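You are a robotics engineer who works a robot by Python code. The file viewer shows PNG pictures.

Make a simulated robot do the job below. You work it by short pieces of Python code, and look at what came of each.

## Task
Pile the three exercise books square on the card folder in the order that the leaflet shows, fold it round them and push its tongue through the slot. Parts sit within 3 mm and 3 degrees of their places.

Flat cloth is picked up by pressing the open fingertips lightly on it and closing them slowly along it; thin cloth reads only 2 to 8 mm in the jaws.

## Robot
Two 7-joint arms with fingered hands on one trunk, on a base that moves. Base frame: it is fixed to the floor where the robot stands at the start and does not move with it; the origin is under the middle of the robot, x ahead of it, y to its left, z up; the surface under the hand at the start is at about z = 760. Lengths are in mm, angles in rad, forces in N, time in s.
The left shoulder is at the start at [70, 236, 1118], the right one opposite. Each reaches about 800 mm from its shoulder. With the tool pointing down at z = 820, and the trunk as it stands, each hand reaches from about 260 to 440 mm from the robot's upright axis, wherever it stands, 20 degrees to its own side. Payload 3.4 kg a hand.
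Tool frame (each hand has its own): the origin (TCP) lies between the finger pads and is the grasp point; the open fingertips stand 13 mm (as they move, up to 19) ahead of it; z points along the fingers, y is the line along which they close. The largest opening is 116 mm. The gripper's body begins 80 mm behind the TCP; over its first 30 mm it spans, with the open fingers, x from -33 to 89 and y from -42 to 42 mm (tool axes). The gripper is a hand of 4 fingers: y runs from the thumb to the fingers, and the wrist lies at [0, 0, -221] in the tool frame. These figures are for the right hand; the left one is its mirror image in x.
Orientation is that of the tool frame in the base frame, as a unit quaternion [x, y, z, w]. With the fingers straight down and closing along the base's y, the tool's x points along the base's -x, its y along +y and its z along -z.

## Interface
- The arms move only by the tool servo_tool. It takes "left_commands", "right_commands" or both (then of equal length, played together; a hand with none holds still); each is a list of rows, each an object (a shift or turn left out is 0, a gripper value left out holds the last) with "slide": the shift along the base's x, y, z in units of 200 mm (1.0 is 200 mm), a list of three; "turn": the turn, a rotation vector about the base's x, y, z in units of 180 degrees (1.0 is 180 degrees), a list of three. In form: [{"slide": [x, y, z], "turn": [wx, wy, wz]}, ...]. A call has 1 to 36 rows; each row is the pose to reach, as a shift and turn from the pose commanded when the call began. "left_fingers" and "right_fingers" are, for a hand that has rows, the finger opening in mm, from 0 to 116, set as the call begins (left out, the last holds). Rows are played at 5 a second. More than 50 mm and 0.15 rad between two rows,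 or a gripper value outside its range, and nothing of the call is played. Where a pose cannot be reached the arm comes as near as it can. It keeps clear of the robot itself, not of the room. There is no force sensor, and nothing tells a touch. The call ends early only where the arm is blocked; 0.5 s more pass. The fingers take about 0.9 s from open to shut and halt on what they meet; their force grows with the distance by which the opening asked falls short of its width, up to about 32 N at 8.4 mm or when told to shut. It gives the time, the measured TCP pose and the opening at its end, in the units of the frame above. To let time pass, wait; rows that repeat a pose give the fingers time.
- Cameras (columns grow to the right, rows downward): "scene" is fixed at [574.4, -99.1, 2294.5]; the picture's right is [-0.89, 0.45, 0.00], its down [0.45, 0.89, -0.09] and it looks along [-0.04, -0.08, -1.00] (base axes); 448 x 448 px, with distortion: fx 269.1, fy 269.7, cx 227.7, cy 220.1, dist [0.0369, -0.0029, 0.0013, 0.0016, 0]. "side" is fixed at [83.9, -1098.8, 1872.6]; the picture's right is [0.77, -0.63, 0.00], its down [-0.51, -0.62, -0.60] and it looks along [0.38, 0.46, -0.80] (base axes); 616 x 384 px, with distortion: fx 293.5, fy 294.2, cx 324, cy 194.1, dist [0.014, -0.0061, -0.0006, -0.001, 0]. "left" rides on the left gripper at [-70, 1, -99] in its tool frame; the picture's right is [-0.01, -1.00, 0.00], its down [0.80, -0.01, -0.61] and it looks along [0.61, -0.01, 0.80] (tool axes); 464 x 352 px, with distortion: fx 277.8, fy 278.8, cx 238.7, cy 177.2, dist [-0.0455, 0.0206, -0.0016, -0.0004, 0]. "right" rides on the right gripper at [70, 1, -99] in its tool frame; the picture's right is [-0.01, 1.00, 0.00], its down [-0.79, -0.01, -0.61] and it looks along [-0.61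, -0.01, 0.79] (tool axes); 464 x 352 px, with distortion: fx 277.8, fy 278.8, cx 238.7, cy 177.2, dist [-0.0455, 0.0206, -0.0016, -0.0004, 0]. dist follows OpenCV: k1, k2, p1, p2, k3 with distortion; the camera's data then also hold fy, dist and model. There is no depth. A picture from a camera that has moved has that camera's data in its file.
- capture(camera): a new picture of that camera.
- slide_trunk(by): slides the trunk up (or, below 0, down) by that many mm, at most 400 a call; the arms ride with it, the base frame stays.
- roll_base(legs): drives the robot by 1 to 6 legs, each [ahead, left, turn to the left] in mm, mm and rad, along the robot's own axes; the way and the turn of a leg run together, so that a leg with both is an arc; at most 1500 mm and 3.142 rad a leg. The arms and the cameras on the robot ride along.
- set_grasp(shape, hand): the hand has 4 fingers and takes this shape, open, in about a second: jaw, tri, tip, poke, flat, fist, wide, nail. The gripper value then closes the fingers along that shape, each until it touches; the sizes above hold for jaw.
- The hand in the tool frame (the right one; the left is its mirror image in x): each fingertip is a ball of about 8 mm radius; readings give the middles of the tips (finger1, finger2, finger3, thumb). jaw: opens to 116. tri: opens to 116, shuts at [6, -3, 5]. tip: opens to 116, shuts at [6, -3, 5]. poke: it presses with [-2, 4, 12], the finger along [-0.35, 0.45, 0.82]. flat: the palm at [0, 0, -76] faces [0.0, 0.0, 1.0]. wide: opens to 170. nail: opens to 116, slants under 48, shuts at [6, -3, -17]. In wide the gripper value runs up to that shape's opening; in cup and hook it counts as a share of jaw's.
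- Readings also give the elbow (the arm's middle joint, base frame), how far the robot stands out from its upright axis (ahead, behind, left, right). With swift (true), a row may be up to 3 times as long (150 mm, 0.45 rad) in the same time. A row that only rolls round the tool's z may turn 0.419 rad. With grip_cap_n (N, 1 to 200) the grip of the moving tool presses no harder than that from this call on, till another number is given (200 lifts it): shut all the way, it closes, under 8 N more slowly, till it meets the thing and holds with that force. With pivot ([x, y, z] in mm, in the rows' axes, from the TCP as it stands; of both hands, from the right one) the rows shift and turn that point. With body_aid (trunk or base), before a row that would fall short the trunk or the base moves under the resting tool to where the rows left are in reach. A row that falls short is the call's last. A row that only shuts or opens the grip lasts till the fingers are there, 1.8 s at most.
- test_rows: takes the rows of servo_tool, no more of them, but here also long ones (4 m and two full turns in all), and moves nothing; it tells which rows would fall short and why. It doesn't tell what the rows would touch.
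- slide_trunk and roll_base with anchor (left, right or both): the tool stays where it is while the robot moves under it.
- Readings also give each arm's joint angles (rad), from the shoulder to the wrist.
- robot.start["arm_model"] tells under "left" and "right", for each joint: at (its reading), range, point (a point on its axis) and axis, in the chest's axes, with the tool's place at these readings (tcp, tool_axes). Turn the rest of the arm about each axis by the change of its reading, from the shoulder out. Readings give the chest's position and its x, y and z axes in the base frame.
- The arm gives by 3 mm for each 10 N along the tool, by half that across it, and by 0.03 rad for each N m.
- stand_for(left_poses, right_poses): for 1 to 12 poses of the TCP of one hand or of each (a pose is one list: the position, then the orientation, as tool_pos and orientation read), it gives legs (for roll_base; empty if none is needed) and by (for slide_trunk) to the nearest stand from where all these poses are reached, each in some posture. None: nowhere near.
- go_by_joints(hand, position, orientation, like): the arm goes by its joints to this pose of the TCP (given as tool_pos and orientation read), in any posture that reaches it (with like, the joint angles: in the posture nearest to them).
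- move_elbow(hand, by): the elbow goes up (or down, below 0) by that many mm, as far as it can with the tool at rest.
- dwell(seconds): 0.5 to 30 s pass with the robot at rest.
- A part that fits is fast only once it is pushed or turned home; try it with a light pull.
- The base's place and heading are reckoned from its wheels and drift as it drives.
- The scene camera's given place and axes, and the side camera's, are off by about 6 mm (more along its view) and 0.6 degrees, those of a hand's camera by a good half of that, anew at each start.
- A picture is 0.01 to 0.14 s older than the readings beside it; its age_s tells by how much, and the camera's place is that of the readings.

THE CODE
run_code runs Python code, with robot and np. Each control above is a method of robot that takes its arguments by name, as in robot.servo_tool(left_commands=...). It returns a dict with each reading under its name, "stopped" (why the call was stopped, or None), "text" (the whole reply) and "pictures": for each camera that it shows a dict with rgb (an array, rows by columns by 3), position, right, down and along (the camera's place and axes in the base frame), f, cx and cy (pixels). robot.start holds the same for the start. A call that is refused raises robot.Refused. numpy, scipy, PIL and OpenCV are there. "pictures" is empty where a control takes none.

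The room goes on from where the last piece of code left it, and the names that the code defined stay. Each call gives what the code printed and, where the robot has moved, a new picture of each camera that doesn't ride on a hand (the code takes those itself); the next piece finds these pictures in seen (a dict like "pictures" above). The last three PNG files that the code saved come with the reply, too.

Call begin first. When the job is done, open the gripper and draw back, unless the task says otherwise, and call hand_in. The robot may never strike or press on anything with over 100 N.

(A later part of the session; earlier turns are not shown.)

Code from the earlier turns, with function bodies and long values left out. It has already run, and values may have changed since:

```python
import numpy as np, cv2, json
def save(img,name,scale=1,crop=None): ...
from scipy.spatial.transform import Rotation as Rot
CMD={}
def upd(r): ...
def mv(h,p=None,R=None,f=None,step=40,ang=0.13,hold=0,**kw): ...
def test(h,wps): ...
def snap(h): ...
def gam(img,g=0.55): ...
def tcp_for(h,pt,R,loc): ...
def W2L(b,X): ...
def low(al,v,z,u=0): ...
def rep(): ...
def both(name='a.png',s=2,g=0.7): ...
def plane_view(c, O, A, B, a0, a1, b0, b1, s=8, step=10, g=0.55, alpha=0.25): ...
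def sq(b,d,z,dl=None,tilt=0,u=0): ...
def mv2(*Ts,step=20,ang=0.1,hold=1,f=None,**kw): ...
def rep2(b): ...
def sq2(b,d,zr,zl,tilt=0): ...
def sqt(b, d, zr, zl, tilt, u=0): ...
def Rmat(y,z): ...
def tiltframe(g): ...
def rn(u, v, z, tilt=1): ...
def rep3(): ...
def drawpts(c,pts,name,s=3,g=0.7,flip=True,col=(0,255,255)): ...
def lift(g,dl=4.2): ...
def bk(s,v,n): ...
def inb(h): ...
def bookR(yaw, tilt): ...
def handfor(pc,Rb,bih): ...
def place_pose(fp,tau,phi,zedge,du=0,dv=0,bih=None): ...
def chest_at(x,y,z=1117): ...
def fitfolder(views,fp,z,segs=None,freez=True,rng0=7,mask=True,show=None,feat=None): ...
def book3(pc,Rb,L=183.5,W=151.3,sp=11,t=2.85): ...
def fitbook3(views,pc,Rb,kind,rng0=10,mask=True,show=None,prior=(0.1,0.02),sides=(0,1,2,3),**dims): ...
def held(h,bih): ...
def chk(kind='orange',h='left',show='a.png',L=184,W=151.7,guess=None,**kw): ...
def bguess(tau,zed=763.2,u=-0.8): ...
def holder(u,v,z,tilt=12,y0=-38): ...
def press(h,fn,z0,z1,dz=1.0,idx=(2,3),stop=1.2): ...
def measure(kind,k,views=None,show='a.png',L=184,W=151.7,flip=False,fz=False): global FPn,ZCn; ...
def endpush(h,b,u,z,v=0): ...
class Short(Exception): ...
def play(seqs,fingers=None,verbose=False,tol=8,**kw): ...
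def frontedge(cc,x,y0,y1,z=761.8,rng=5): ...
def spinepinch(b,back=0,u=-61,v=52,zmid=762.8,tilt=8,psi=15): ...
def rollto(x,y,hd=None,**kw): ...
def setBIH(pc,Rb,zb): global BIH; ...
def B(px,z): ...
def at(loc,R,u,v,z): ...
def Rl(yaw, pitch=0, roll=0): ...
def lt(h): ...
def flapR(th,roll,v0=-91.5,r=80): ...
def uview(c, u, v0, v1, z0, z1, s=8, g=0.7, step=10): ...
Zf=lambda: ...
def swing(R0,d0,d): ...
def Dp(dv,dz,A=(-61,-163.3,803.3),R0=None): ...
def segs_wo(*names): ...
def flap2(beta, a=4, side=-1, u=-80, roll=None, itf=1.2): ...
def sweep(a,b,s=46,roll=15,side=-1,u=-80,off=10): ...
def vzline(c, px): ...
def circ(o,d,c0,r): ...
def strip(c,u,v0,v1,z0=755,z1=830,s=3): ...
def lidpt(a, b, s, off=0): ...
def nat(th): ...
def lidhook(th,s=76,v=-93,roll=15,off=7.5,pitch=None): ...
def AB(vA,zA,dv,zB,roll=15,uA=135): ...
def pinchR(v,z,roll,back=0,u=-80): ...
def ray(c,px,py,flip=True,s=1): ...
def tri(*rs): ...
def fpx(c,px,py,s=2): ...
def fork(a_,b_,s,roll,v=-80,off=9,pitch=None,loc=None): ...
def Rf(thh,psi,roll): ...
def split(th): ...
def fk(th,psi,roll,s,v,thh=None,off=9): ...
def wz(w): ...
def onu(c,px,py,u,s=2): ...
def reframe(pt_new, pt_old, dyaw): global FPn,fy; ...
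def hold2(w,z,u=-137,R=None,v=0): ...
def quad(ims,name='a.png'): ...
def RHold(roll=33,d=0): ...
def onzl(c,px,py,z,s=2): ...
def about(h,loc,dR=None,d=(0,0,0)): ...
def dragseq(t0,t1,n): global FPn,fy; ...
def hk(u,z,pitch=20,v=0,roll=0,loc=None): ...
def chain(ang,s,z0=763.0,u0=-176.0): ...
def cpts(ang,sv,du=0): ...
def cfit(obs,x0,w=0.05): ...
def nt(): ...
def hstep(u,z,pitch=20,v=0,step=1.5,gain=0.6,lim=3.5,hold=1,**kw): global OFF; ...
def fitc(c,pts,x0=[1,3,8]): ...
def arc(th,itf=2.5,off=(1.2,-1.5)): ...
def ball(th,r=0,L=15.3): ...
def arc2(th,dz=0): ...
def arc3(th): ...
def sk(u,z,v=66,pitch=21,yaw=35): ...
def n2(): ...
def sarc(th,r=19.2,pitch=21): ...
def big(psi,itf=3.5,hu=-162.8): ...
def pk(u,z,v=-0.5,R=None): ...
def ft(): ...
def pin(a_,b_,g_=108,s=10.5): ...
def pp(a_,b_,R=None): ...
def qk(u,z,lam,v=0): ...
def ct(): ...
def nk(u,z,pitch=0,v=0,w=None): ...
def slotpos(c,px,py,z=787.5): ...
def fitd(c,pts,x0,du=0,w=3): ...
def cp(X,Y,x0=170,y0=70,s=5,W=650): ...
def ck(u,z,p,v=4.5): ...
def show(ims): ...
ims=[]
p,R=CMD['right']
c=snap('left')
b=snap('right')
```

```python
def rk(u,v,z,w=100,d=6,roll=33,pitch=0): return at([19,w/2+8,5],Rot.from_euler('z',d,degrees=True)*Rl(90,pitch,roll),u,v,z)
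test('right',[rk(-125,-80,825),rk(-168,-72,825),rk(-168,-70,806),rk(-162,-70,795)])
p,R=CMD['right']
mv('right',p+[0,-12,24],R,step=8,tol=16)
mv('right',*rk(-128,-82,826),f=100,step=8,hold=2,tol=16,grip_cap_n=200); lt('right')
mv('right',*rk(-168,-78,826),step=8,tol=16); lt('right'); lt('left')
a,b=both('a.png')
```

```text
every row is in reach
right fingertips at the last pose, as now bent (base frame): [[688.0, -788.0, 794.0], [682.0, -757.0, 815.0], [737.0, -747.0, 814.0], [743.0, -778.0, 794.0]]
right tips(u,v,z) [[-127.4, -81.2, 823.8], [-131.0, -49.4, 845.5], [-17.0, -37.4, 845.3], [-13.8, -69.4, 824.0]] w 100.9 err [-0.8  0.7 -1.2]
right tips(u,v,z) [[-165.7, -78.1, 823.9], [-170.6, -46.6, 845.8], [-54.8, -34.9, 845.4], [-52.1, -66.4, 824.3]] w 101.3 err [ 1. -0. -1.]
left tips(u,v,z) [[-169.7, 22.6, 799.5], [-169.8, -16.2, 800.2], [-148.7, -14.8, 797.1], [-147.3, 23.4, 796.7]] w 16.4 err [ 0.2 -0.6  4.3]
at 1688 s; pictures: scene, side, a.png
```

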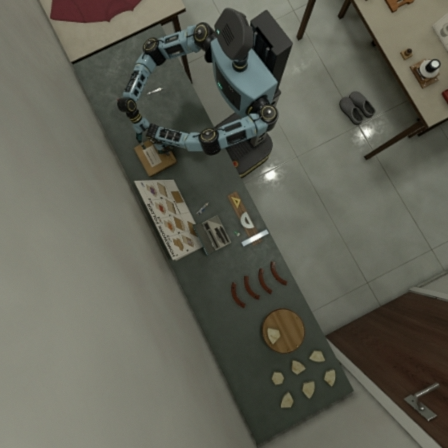

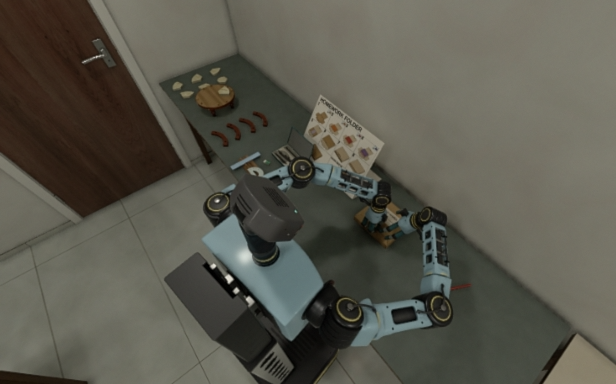

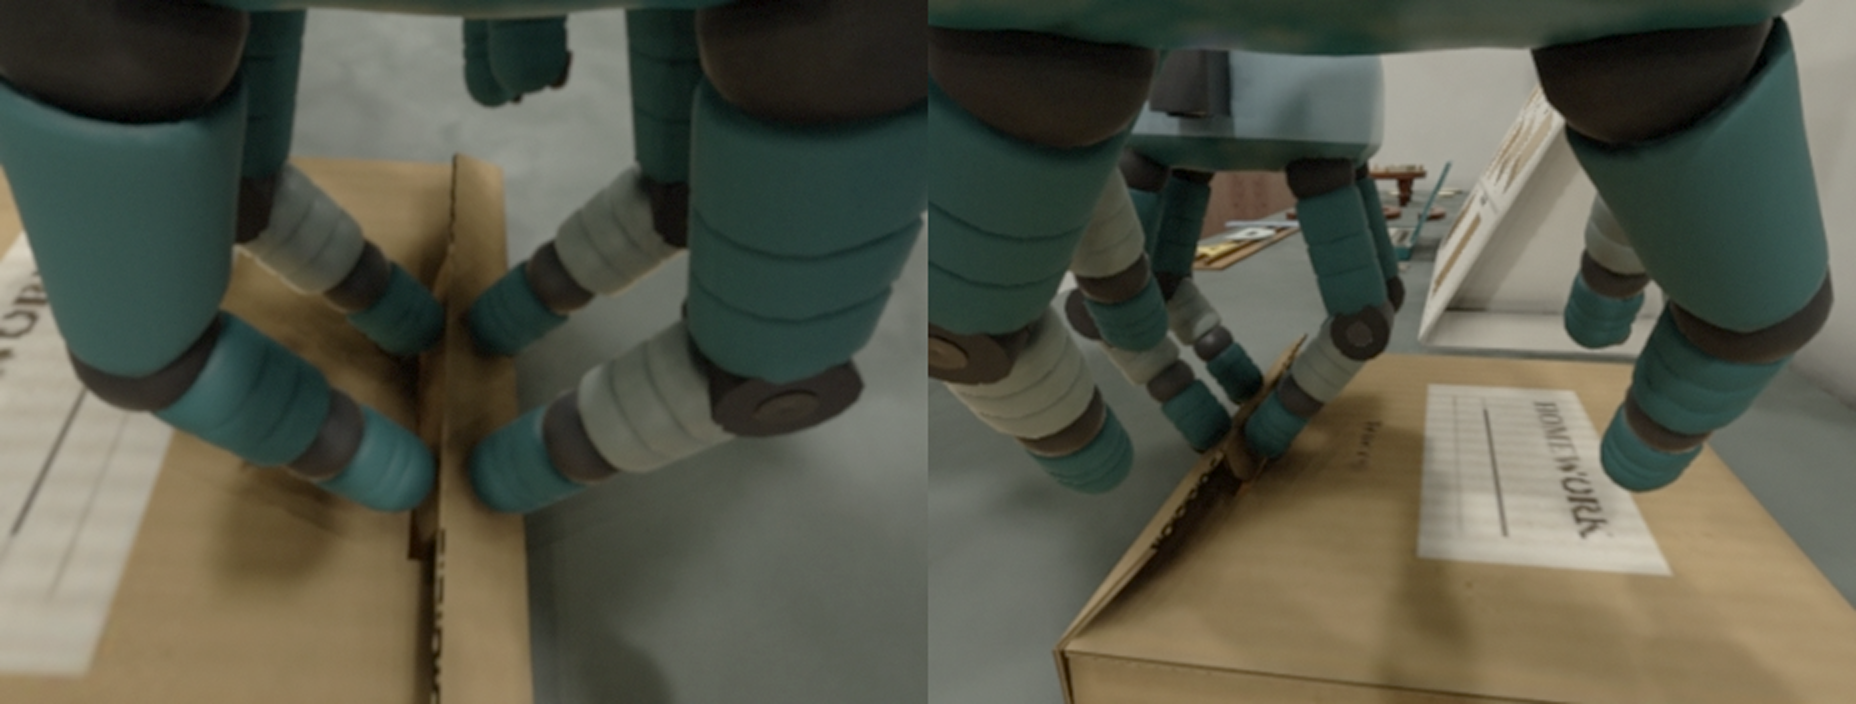

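```python
save(gam(b['rgb'][::-1,::-1][150:352,50:230],0.45),'a.png',7)
print(onu(b,1151-928,552,-157) if True else 0)
```

```text
[-157.   -81.1  803.9]
at 1688 s; pictures: a.png
```

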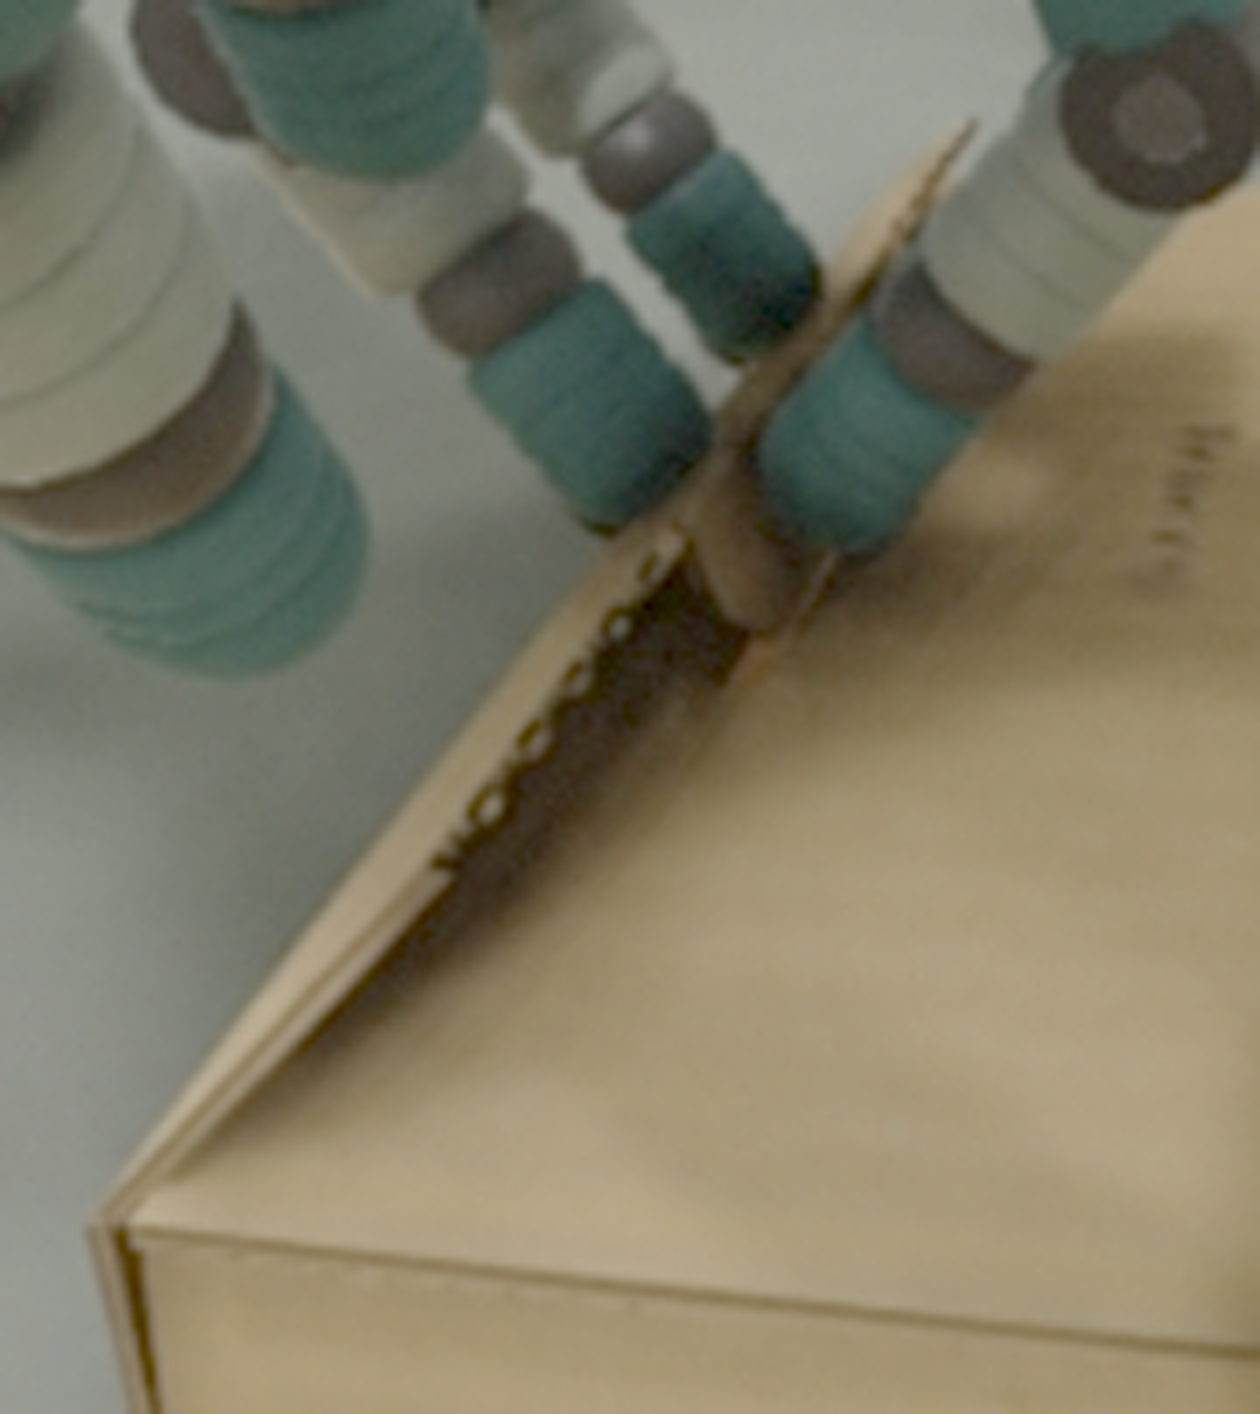

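```python
mv('right',*rk(-168.5,-69,813),step=4,tol=16); lt('right')
ims=[]
for u,z in [(-168,807),(-167,804),(-165.5,801.5)]:
    mv('right',*rk(u,-69,z),step=1.2,tol=16); lt('right'); ims.append(snap('right'))
lt('left'); c=snap('left')
def showr(ims,c): save(np.hstack([cv2.resize(gam(k['rgb'][::-1,::-1][150:352,50:200],0.45),None,fx=4,fy=4,interpolation=cv2.INTER_CUBIC) for k in ims]+[cv2.resize(gam(c['rgb'][::-1,::-1][110:312,180:280],0.5),None,fx=4,fy=4,interpolation=cv2.INTER_CUBIC)]),'a.png',1)
showr(ims,c)
```

```text
right tips(u,v,z) [[-165.9, -68.9, 811.2], [-170.8, -37.4, 833.1], [-55.0, -25.4, 832.2], [-52.4, -56.8, 811.0]] w 101.3 err [ 1.3  0.3 -1. ]
right tips(u,v,z) [[-166.4, -70.2, 805.2], [-171.3, -38.7, 827.1], [-55.5, -26.9, 826.5], [-52.8, -58.3, 805.4]] w 101.3 err [ 0.4 -1.1 -0.8]
right tips(u,v,z) [[-165.9, -69.7, 803.0], [-169.4, -38.3, 824.0], [-53.6, -26.5, 823.4], [-50.9, -58.0, 802.3]] w 101.3 err [ 1.3 -0.7 -0.9]
right tips(u,v,z) [[-168.4, -69.8, 801.9], [-170.2, -37.5, 822.2], [-54.4, -25.6, 821.4], [-51.8, -57.1, 800.3]] w 101.1 err [-1.1 -0.  -0.3]
left tips(u,v,z) [[-169.6, 22.4, 799.4], [-169.7, -16.4, 800.1], [-148.7, -15.0, 797.0], [-147.2, 23.3, 796.6]] w 16.4 err [ 0.3 -0.7  4.2]
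at 1693 s; pictures: scene, side
```

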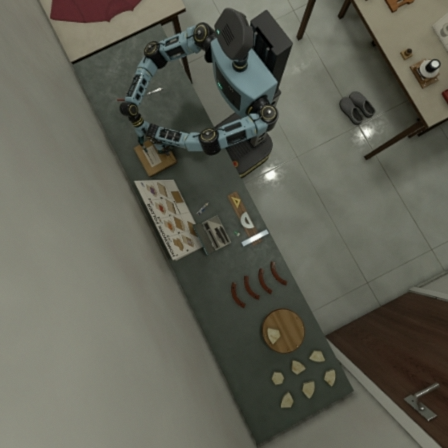

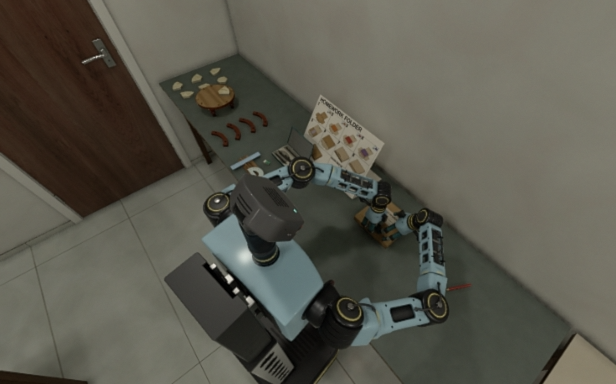

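```python
def showr(ims,c): save(np.hstack([cv2.resize(gam(k['rgb'][::-1,::-1][150:352,50:200],0.45),None,fx=4.5,fy=4.5,interpolation=cv2.INTER_CUBIC) for k in ims[-2:]]+[cv2.resize(gam(c['rgb'][::-1,::-1][110:312,180:280],0.5),None,fx=4.5,fy=4.5,interpolation=cv2.INTER_CUBIC)]),'a.png',1)
showr([ims[0],ims[2]],c)
```

```text
at 1693 s; pictures: a.png
```

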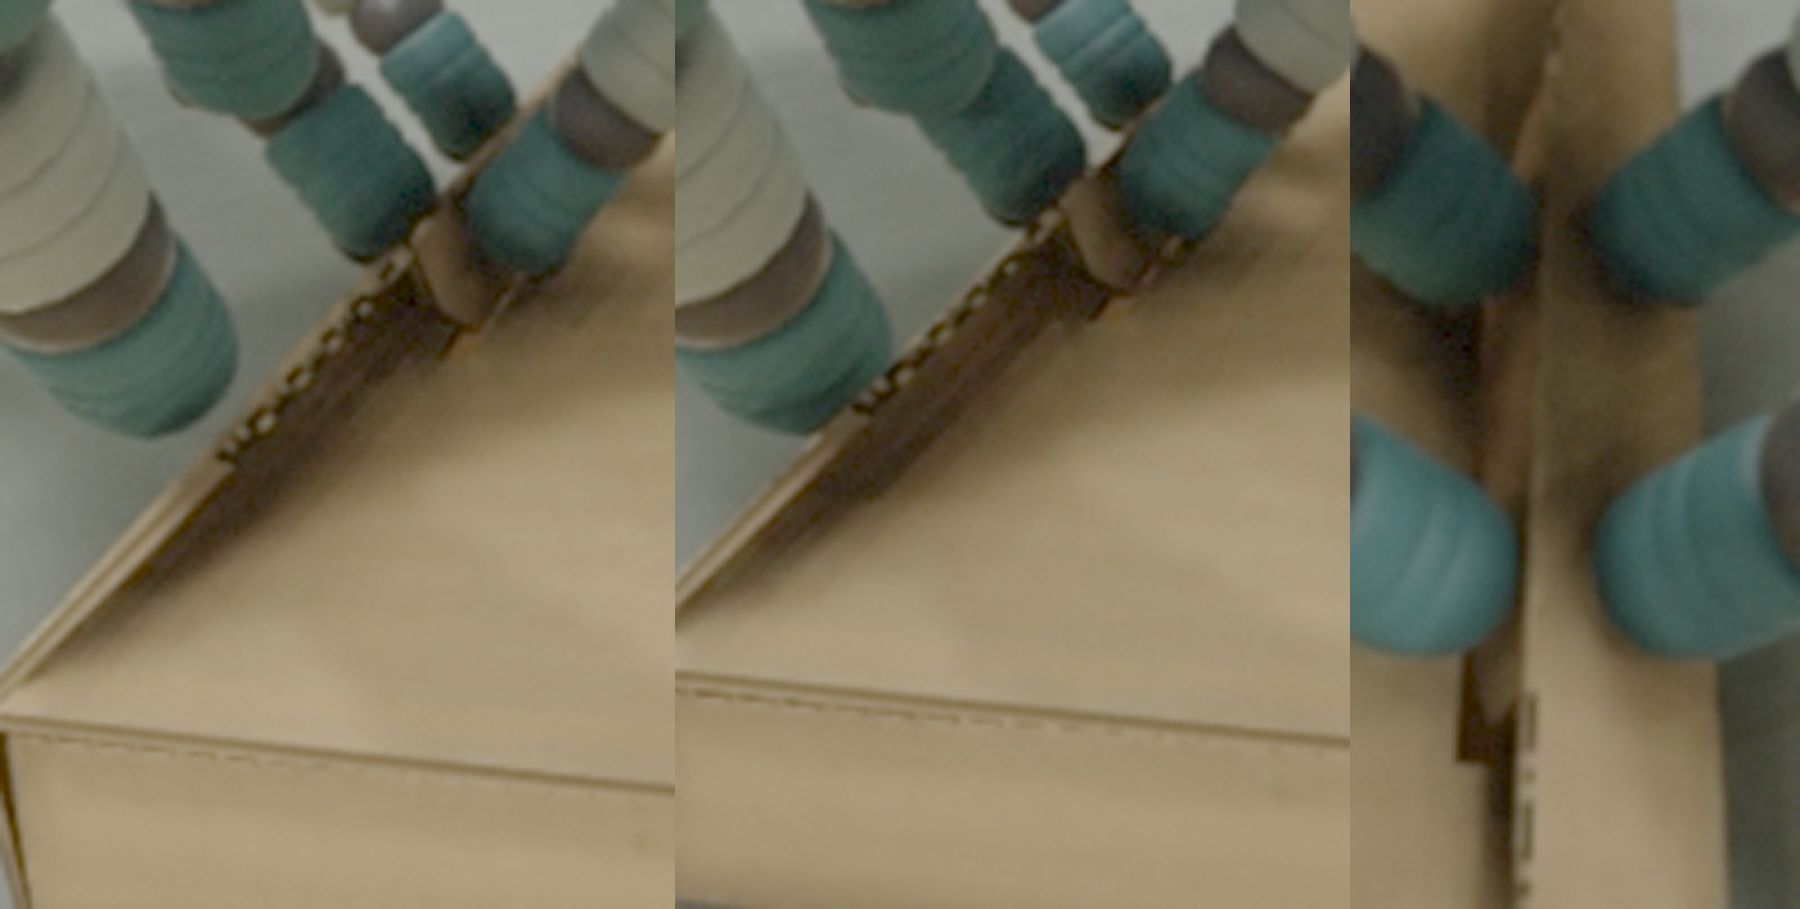

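```python
ims=[]
for u,z in [(-163.5,799.5),(-161.5,797.5)]:
    mv('right',*rk(u,-69,z),step=1,tol=16); lt('right'); ims.append(snap('right'))
lt('left'); c=snap('left'); showr(ims,c)
```

```text
right tips(u,v,z) [[-166.2, -70.7, 802.1], [-167.9, -38.5, 822.2], [-52.1, -26.7, 820.6], [-49.6, -58.2, 799.5]] w 101.0 err [-0.8 -1.1  1.3]
right tips(u,v,z) [[-164.2, -70.4, 799.0], [-165.7, -38.1, 818.9], [-49.9, -26.7, 816.9], [-47.6, -58.3, 795.9]] w 100.9 err [-0.7 -0.9 -0.1]
left tips(u,v,z) [[-168.8, 23.3, 798.6], [-170.0, -14.5, 798.6], [-148.3, -15.2, 795.9], [-147.9, 23.9, 795.5]] w 16.4 err [-0.5 -0.1  3.1]
at 1695 s; pictures: scene, side, a.png
```

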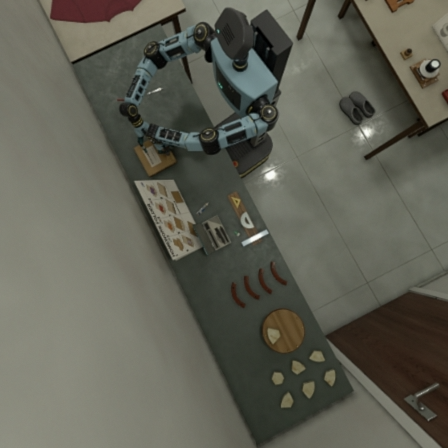

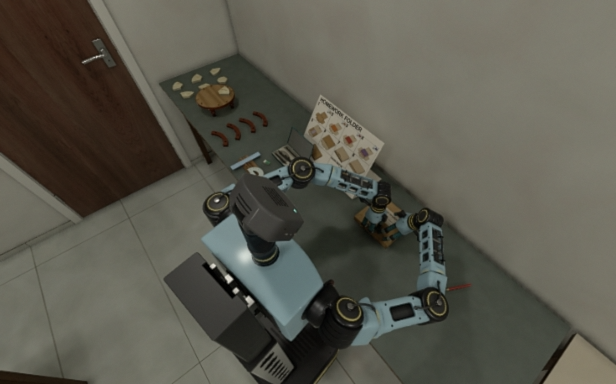

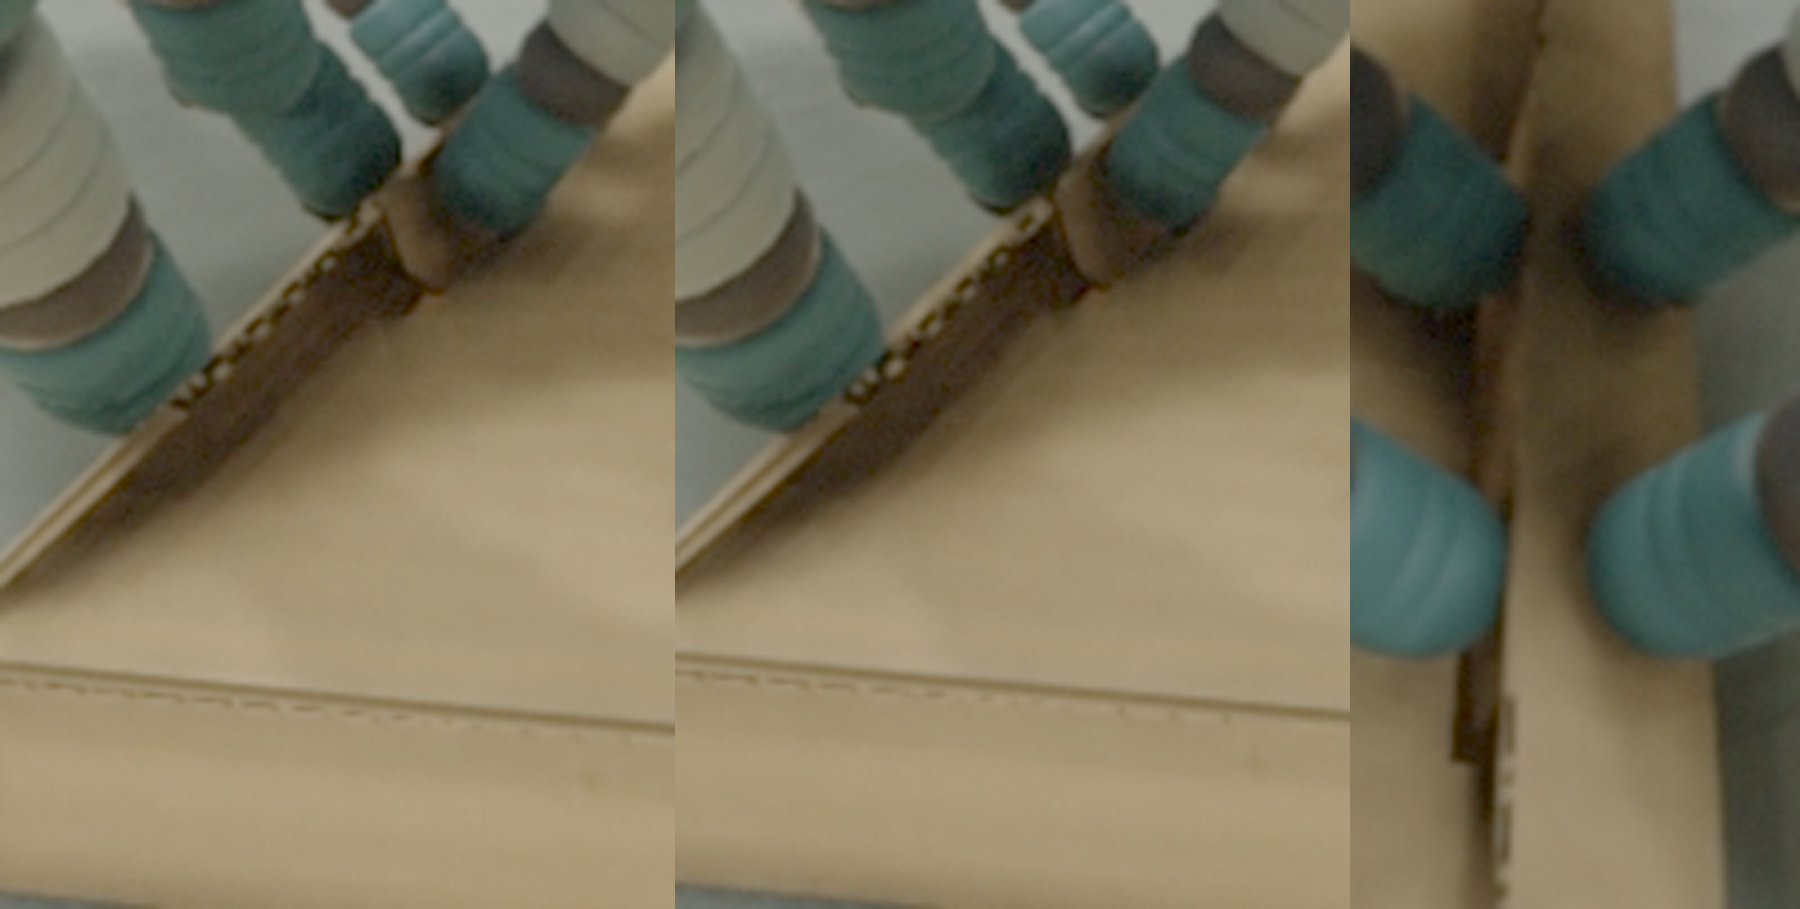

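```python
ims=[]
mv('right',*rk(-160,-69,795.5,pitch=3),step=1,ang=0.02,tol=16); lt('right'); ims.append(snap('right'))
lt('left'); c=snap('left'); showr(ims,c)
```

```text
right tips(u,v,z) [[-164.1, -70.4, 798.6], [-166.6, -38.2, 818.6], [-50.8, -27.0, 822.3], [-47.5, -58.5, 801.2]] w 101.1 err [-2.  -1.1  1.3]
left tips(u,v,z) [[-168.6, 23.3, 798.2], [-169.9, -14.5, 798.2], [-147.4, -14.0, 794.4], [-146.5, 23.5, 795.5]] w 16.3 err [-0.4 -0.1  2.7]
at 1696 s; pictures: scene, side, a.png
```

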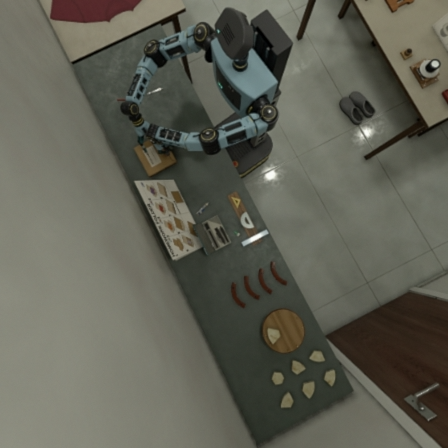

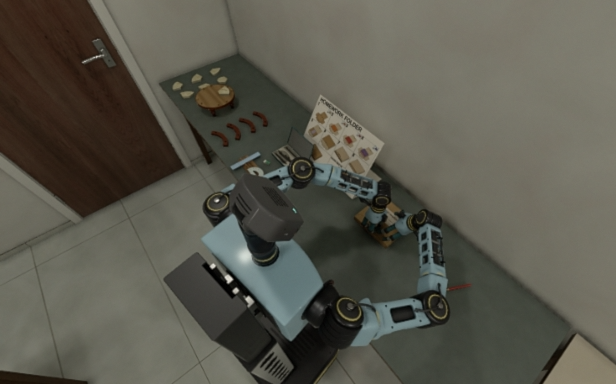

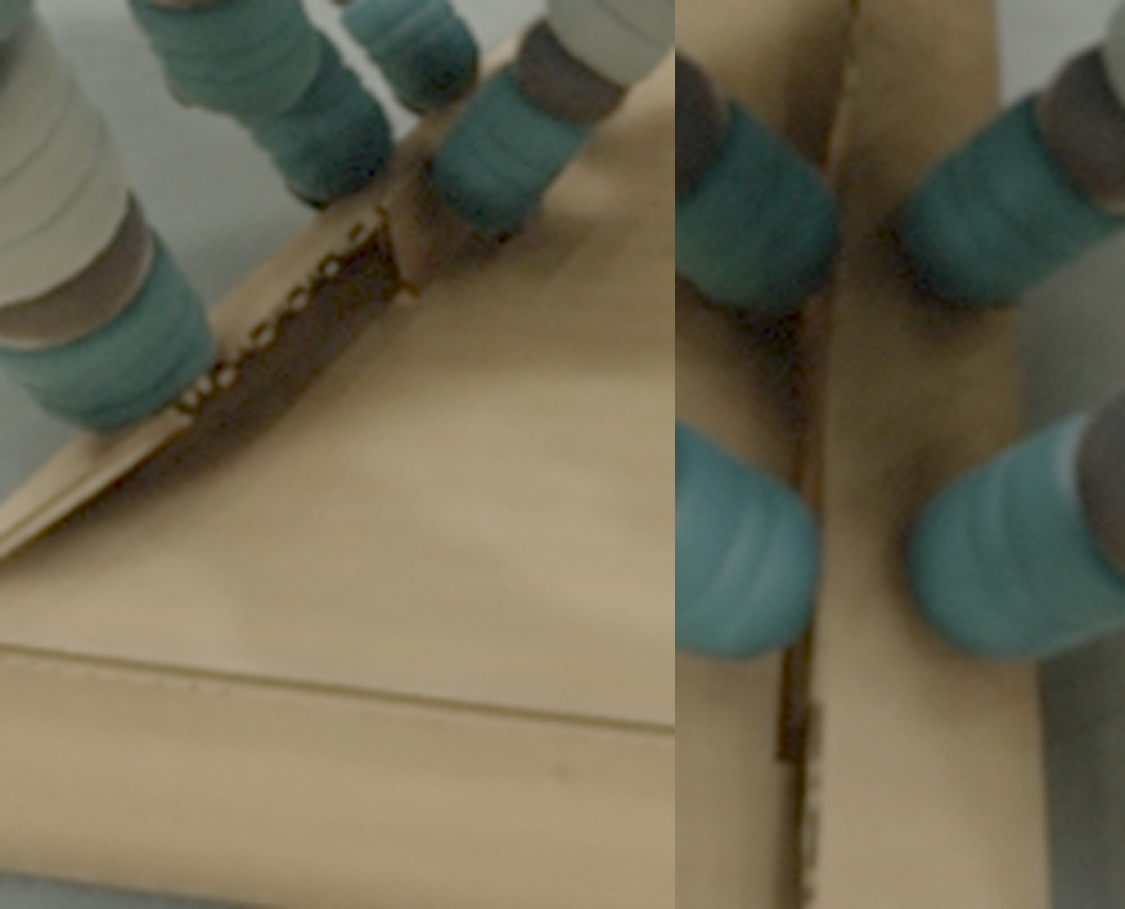

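```python
WO=30
mv('left',*nk(-164,799,0,6),f=30,step=4,ang=0.03,tol=14,grip_cap_n=200); lt('left'); lt('right')
ims=[snap('right')]
mv2({'left':nk(-161,795.5,4,6),'right':rk(-158.5,-69,793.5,pitch=4)},step=1,tol=16) if False else None
c=snap('left'); showr(ims,c)
```

```text
left tips(u,v,z) [[-164.7, 25.3, 799.6], [-164.3, -13.7, 800.3], [-118.9, -12.9, 799.8], [-118.8, 25.0, 799.3]] w 29.6 err [-0.8 -0.1  0.4]
right tips(u,v,z) [[-159.5, -69.5, 798.1], [-165.0, -38.5, 818.3], [-49.2, -26.8, 822.3], [-45.8, -58.3, 801.3]] w 100.6 err [-0.3 -1.   1.2]
at 1699 s; pictures: scene, side, a.png
```

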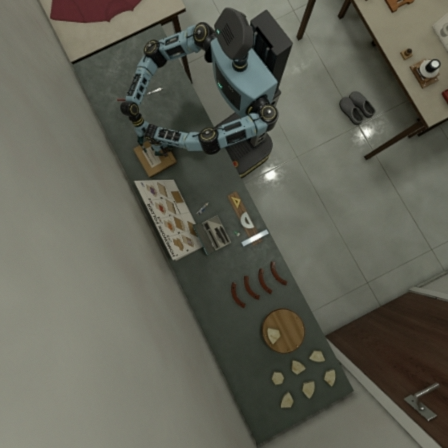

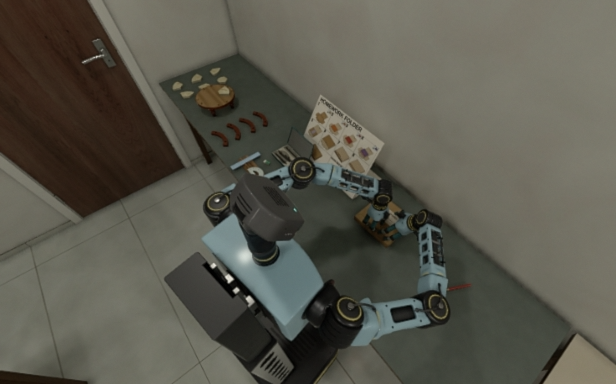

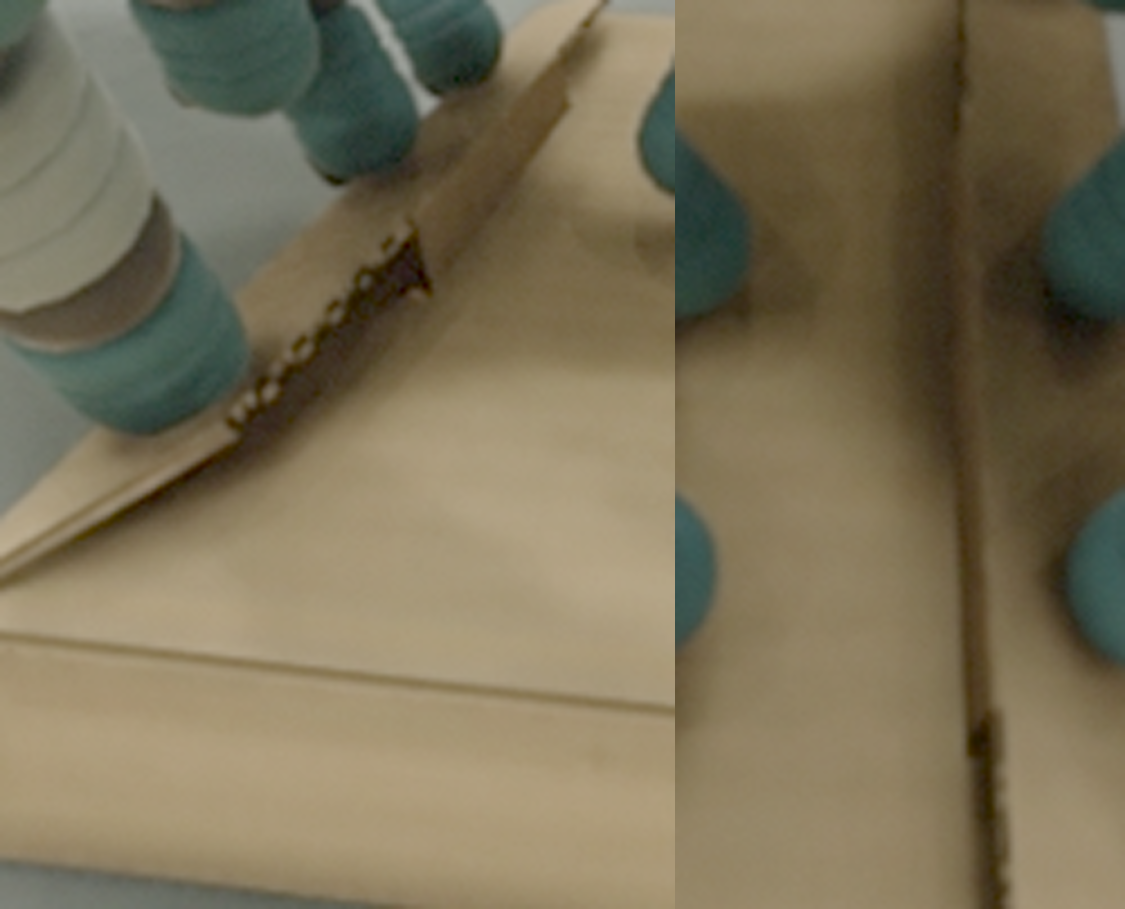

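```python
ims=[]
mv2({'left':nk(-159.5,796,6,6),'right':rk(-158,-69,793.5,pitch=4)},step=1,ang=0.03,tol=16); lt('left'); lt('right'); ims.append(snap('right'))
mv2({'left':nk(-157.5,792.5,8,6),'right':rk(-157.5,-69,791,pitch=5)},step=1,ang=0.03,tol=16); lt('left'); lt('right'); ims.append(snap('right'))
c=snap('left'); showr(ims,c)
```

```text
left tips(u,v,z) [[-160.4, 25.2, 799.7], [-161.3, -11.9, 797.0], [-114.7, -12.8, 803.0], [-114.4, 25.1, 802.5]] w 30.3 err [-0.8  0.1  1.8]
right tips(u,v,z) [[-160.0, -70.7, 797.0], [-164.0, -39.3, 817.3], [-48.3, -27.8, 823.0], [-44.6, -59.2, 801.9]] w 101.3 err [-0.9 -1.8  2. ]
left tips(u,v,z) [[-158.6, 26.6, 797.2], [-158.1, -11.0, 796.3], [-112.8, -10.7, 803.3], [-112.6, 27.2, 802.8]] w 29.3 err [-0.9  2.1  4. ]
right tips(u,v,z) [[-158.9, -71.1, 796.1], [-164.5, -39.0, 816.0], [-48.9, -27.4, 823.9], [-44.8, -58.8, 802.8]] w 100.9 err [-1.5 -1.5  3.4]
at 1702 s; pictures: scene, side, a.png
```

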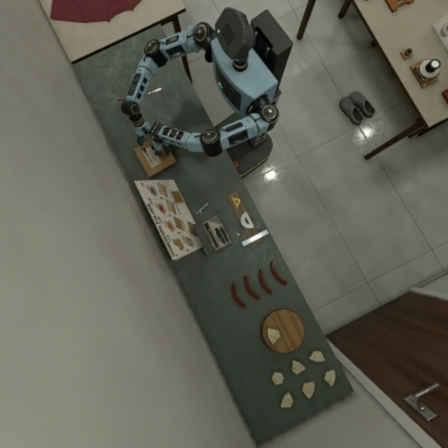

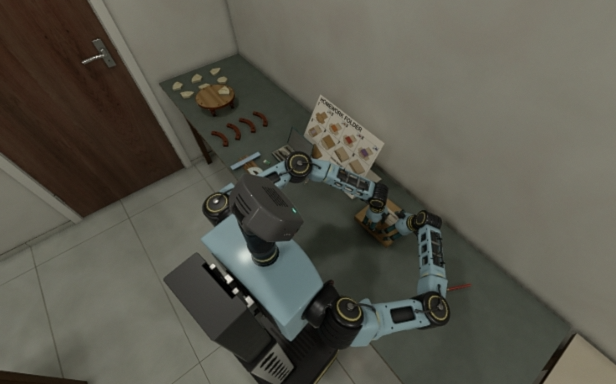

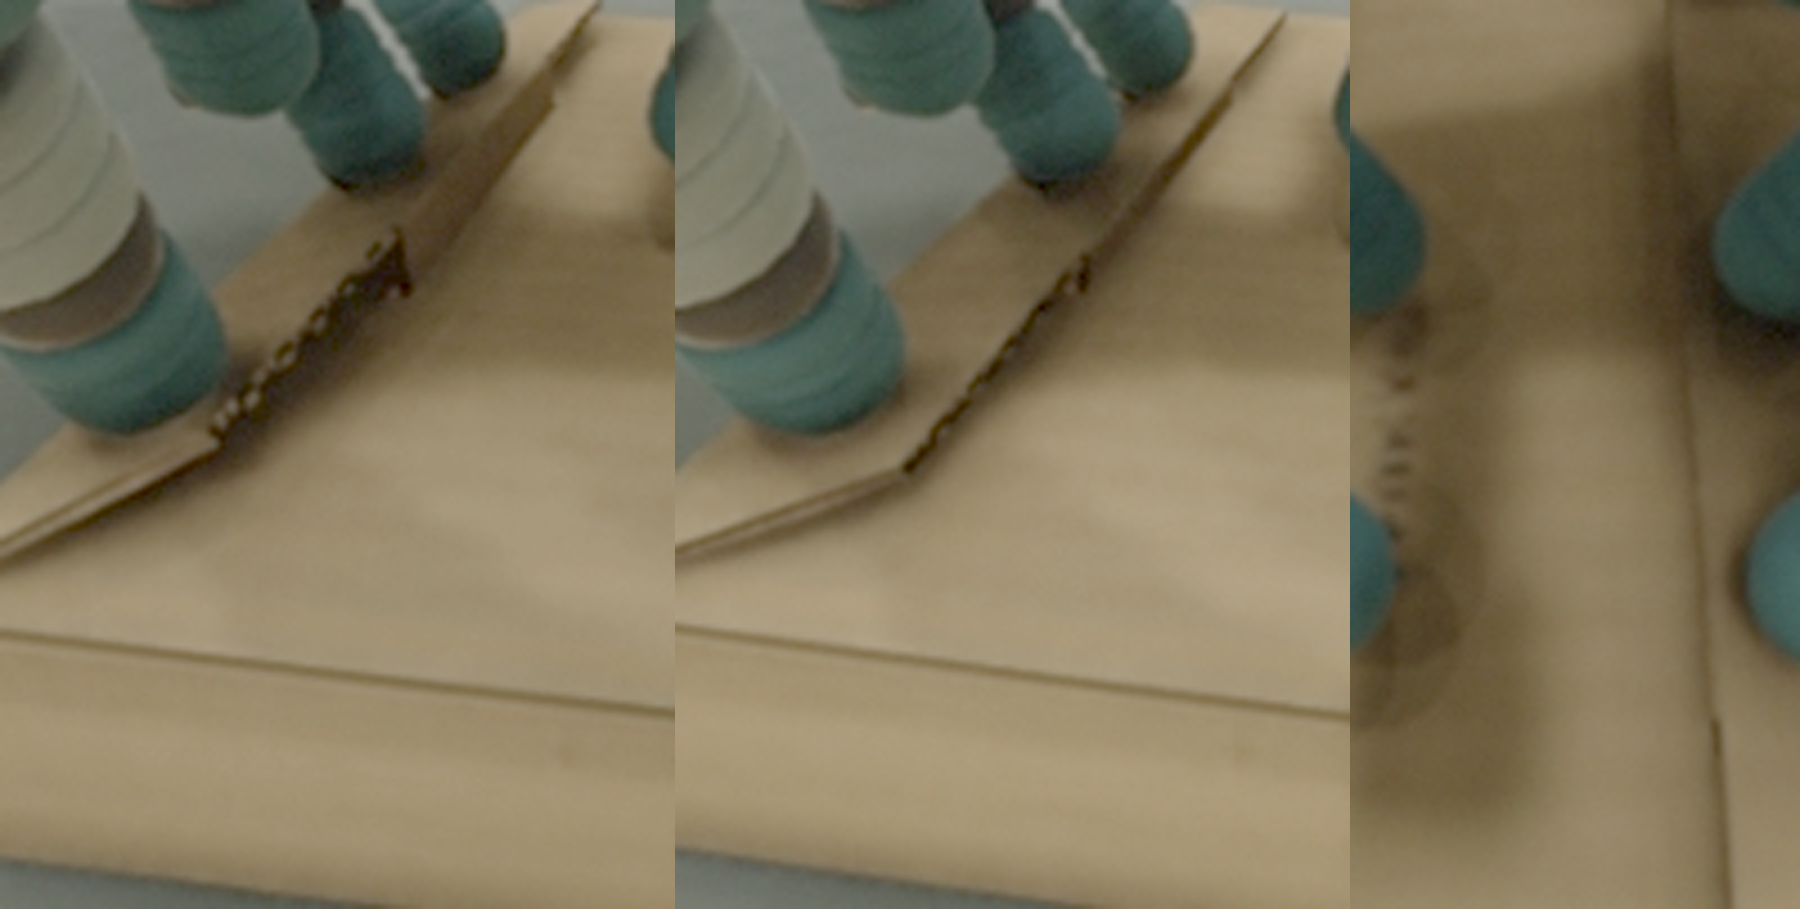

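```python
ims=[]
mv2({'left':nk(-154.5,789.5,8,4),'right':rk(-156,-69,790,pitch=5)},step=1,ang=0.03,tol=16); lt('left'); lt('right'); ims.append(snap('right'))
upd(robot.dwell(seconds=6)); ims.append(snap('right'))
c=snap('left'); showr(ims,c)
```

```text
left tips(u,v,z) [[-158.5, 24.6, 797.4], [-156.6, -13.1, 798.0], [-111.6, -13.2, 803.0], [-111.2, 24.7, 802.6]] w 30.4 err [-2.5  1.5  6.9]
right tips(u,v,z) [[-157.4, -68.3, 794.7], [-161.6, -37.7, 815.6], [-46.0, -26.1, 823.3], [-41.9, -57.6, 802.4]] w 101.1 err [-0.2 -0.1  4. ]
at 1709 s; pictures: scene, side, a.png
```

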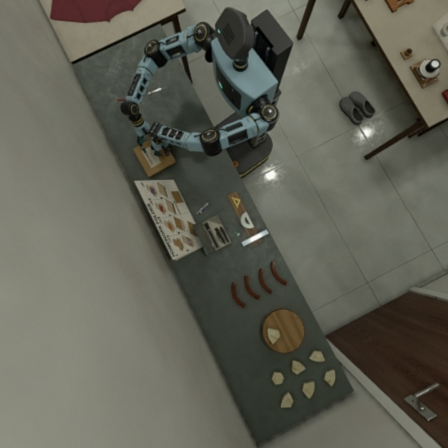

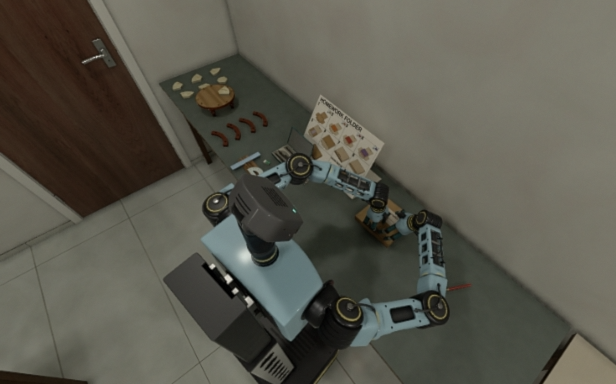

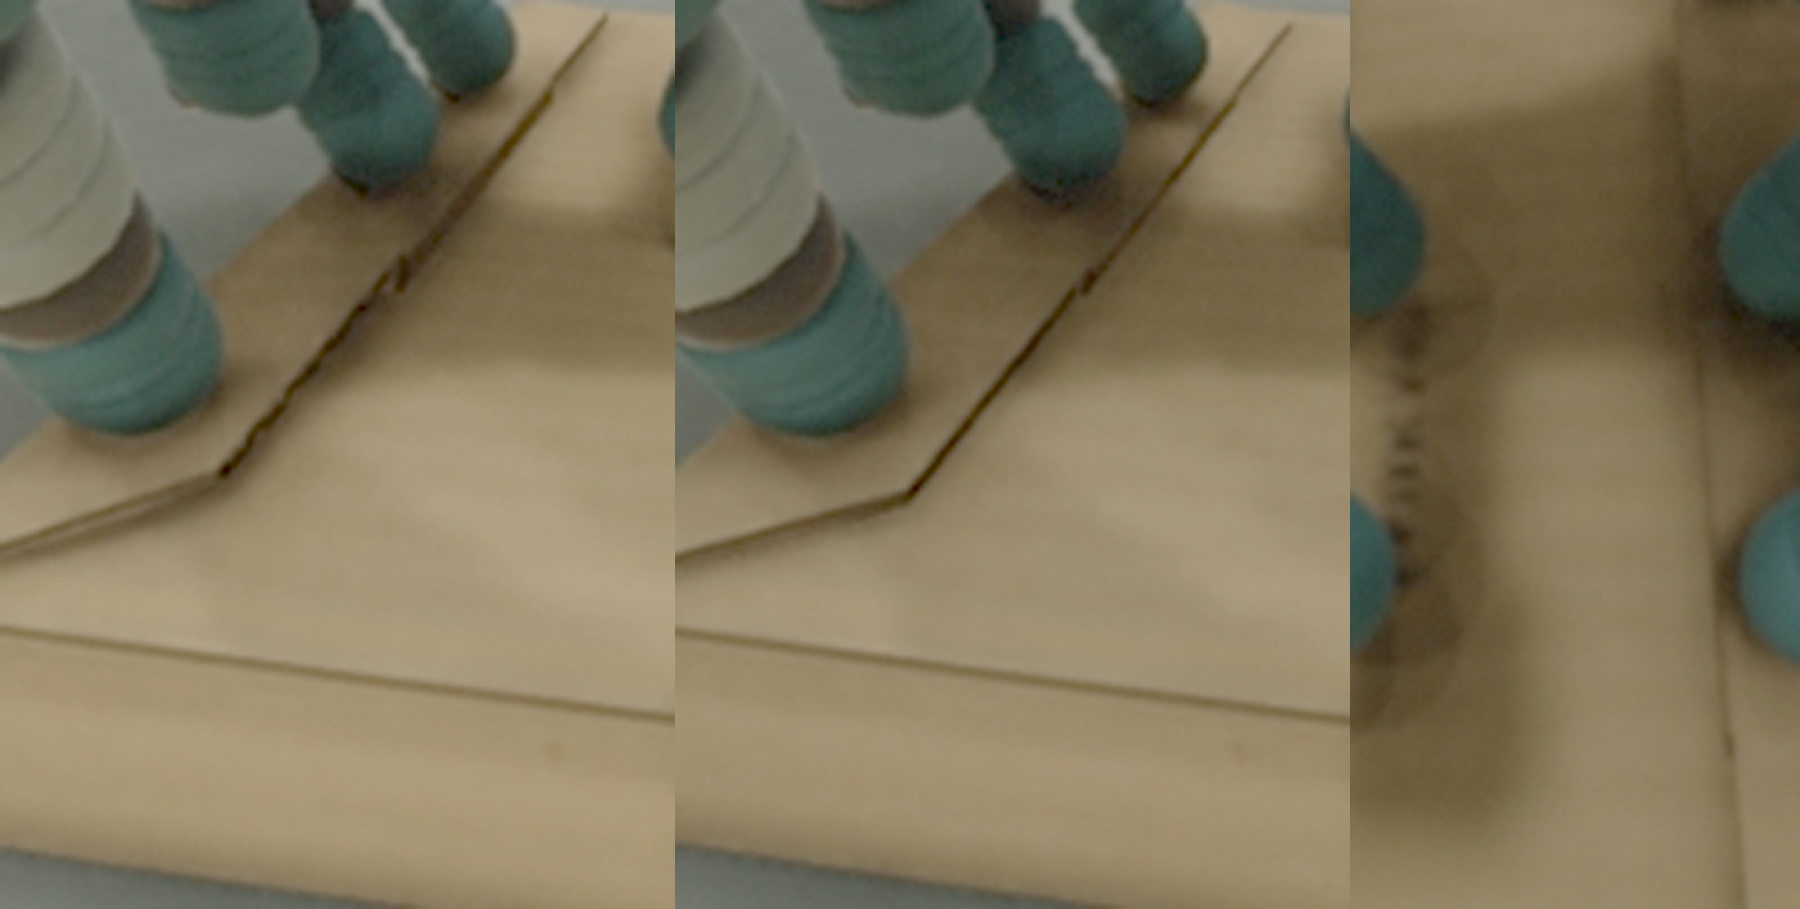

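```python
lt('left'); lt('right')
upd(robot.dwell(seconds=3))
ims=[]
mv('left',*nk(-156,812,8,4),step=3,tol=16); lt('left')
mv('right',*rk(-156,-69,799,pitch=5),step=1.5,tol=16); lt('right'); ims.append(snap('right'))
mv('right',*rk(-156,-69,808,pitch=5),step=1.5,tol=16); lt('right'); upd(robot.dwell(seconds=2)); ims.append(snap('right'))
c=snap('left'); showr(ims,c)
```

```text
left tips(u,v,z) [[-156.1, 23.4, 795.1], [-155.8, -13.9, 794.9], [-110.3, -14.6, 801.7], [-110.1, 23.3, 801.2]] w 29.7 err [-1.2  0.1  5.5]
right tips(u,v,z) [[-156.0, -69.7, 794.8], [-161.2, -38.4, 815.4], [-45.6, -26.4, 822.9], [-41.5, -57.9, 802.0]] w 101.1 err [ 0.3 -0.6  3.7]
left tips(u,v,z) [[-155.2, 23.0, 813.7], [-155.6, -15.0, 813.8], [-109.9, -14.9, 820.5], [-109.5, 23.0, 820.1]] w 29.7 err [0.8 0.1 1.5]
right tips(u,v,z) [[-155.9, -68.7, 797.3], [-160.8, -37.6, 818.1], [-45.4, -26.1, 827.7], [-40.9, -57.5, 806.7]] w 101.5 err [ 0.6 -0.  -1.6]
right tips(u,v,z) [[-155.3, -68.7, 807.3], [-160.2, -37.7, 828.1], [-44.8, -26.2, 837.7], [-40.3, -57.5, 816.7]] w 101.5 err [ 1.2 -0.  -0.6]
at 1720 s; pictures: scene, side, a.png
```

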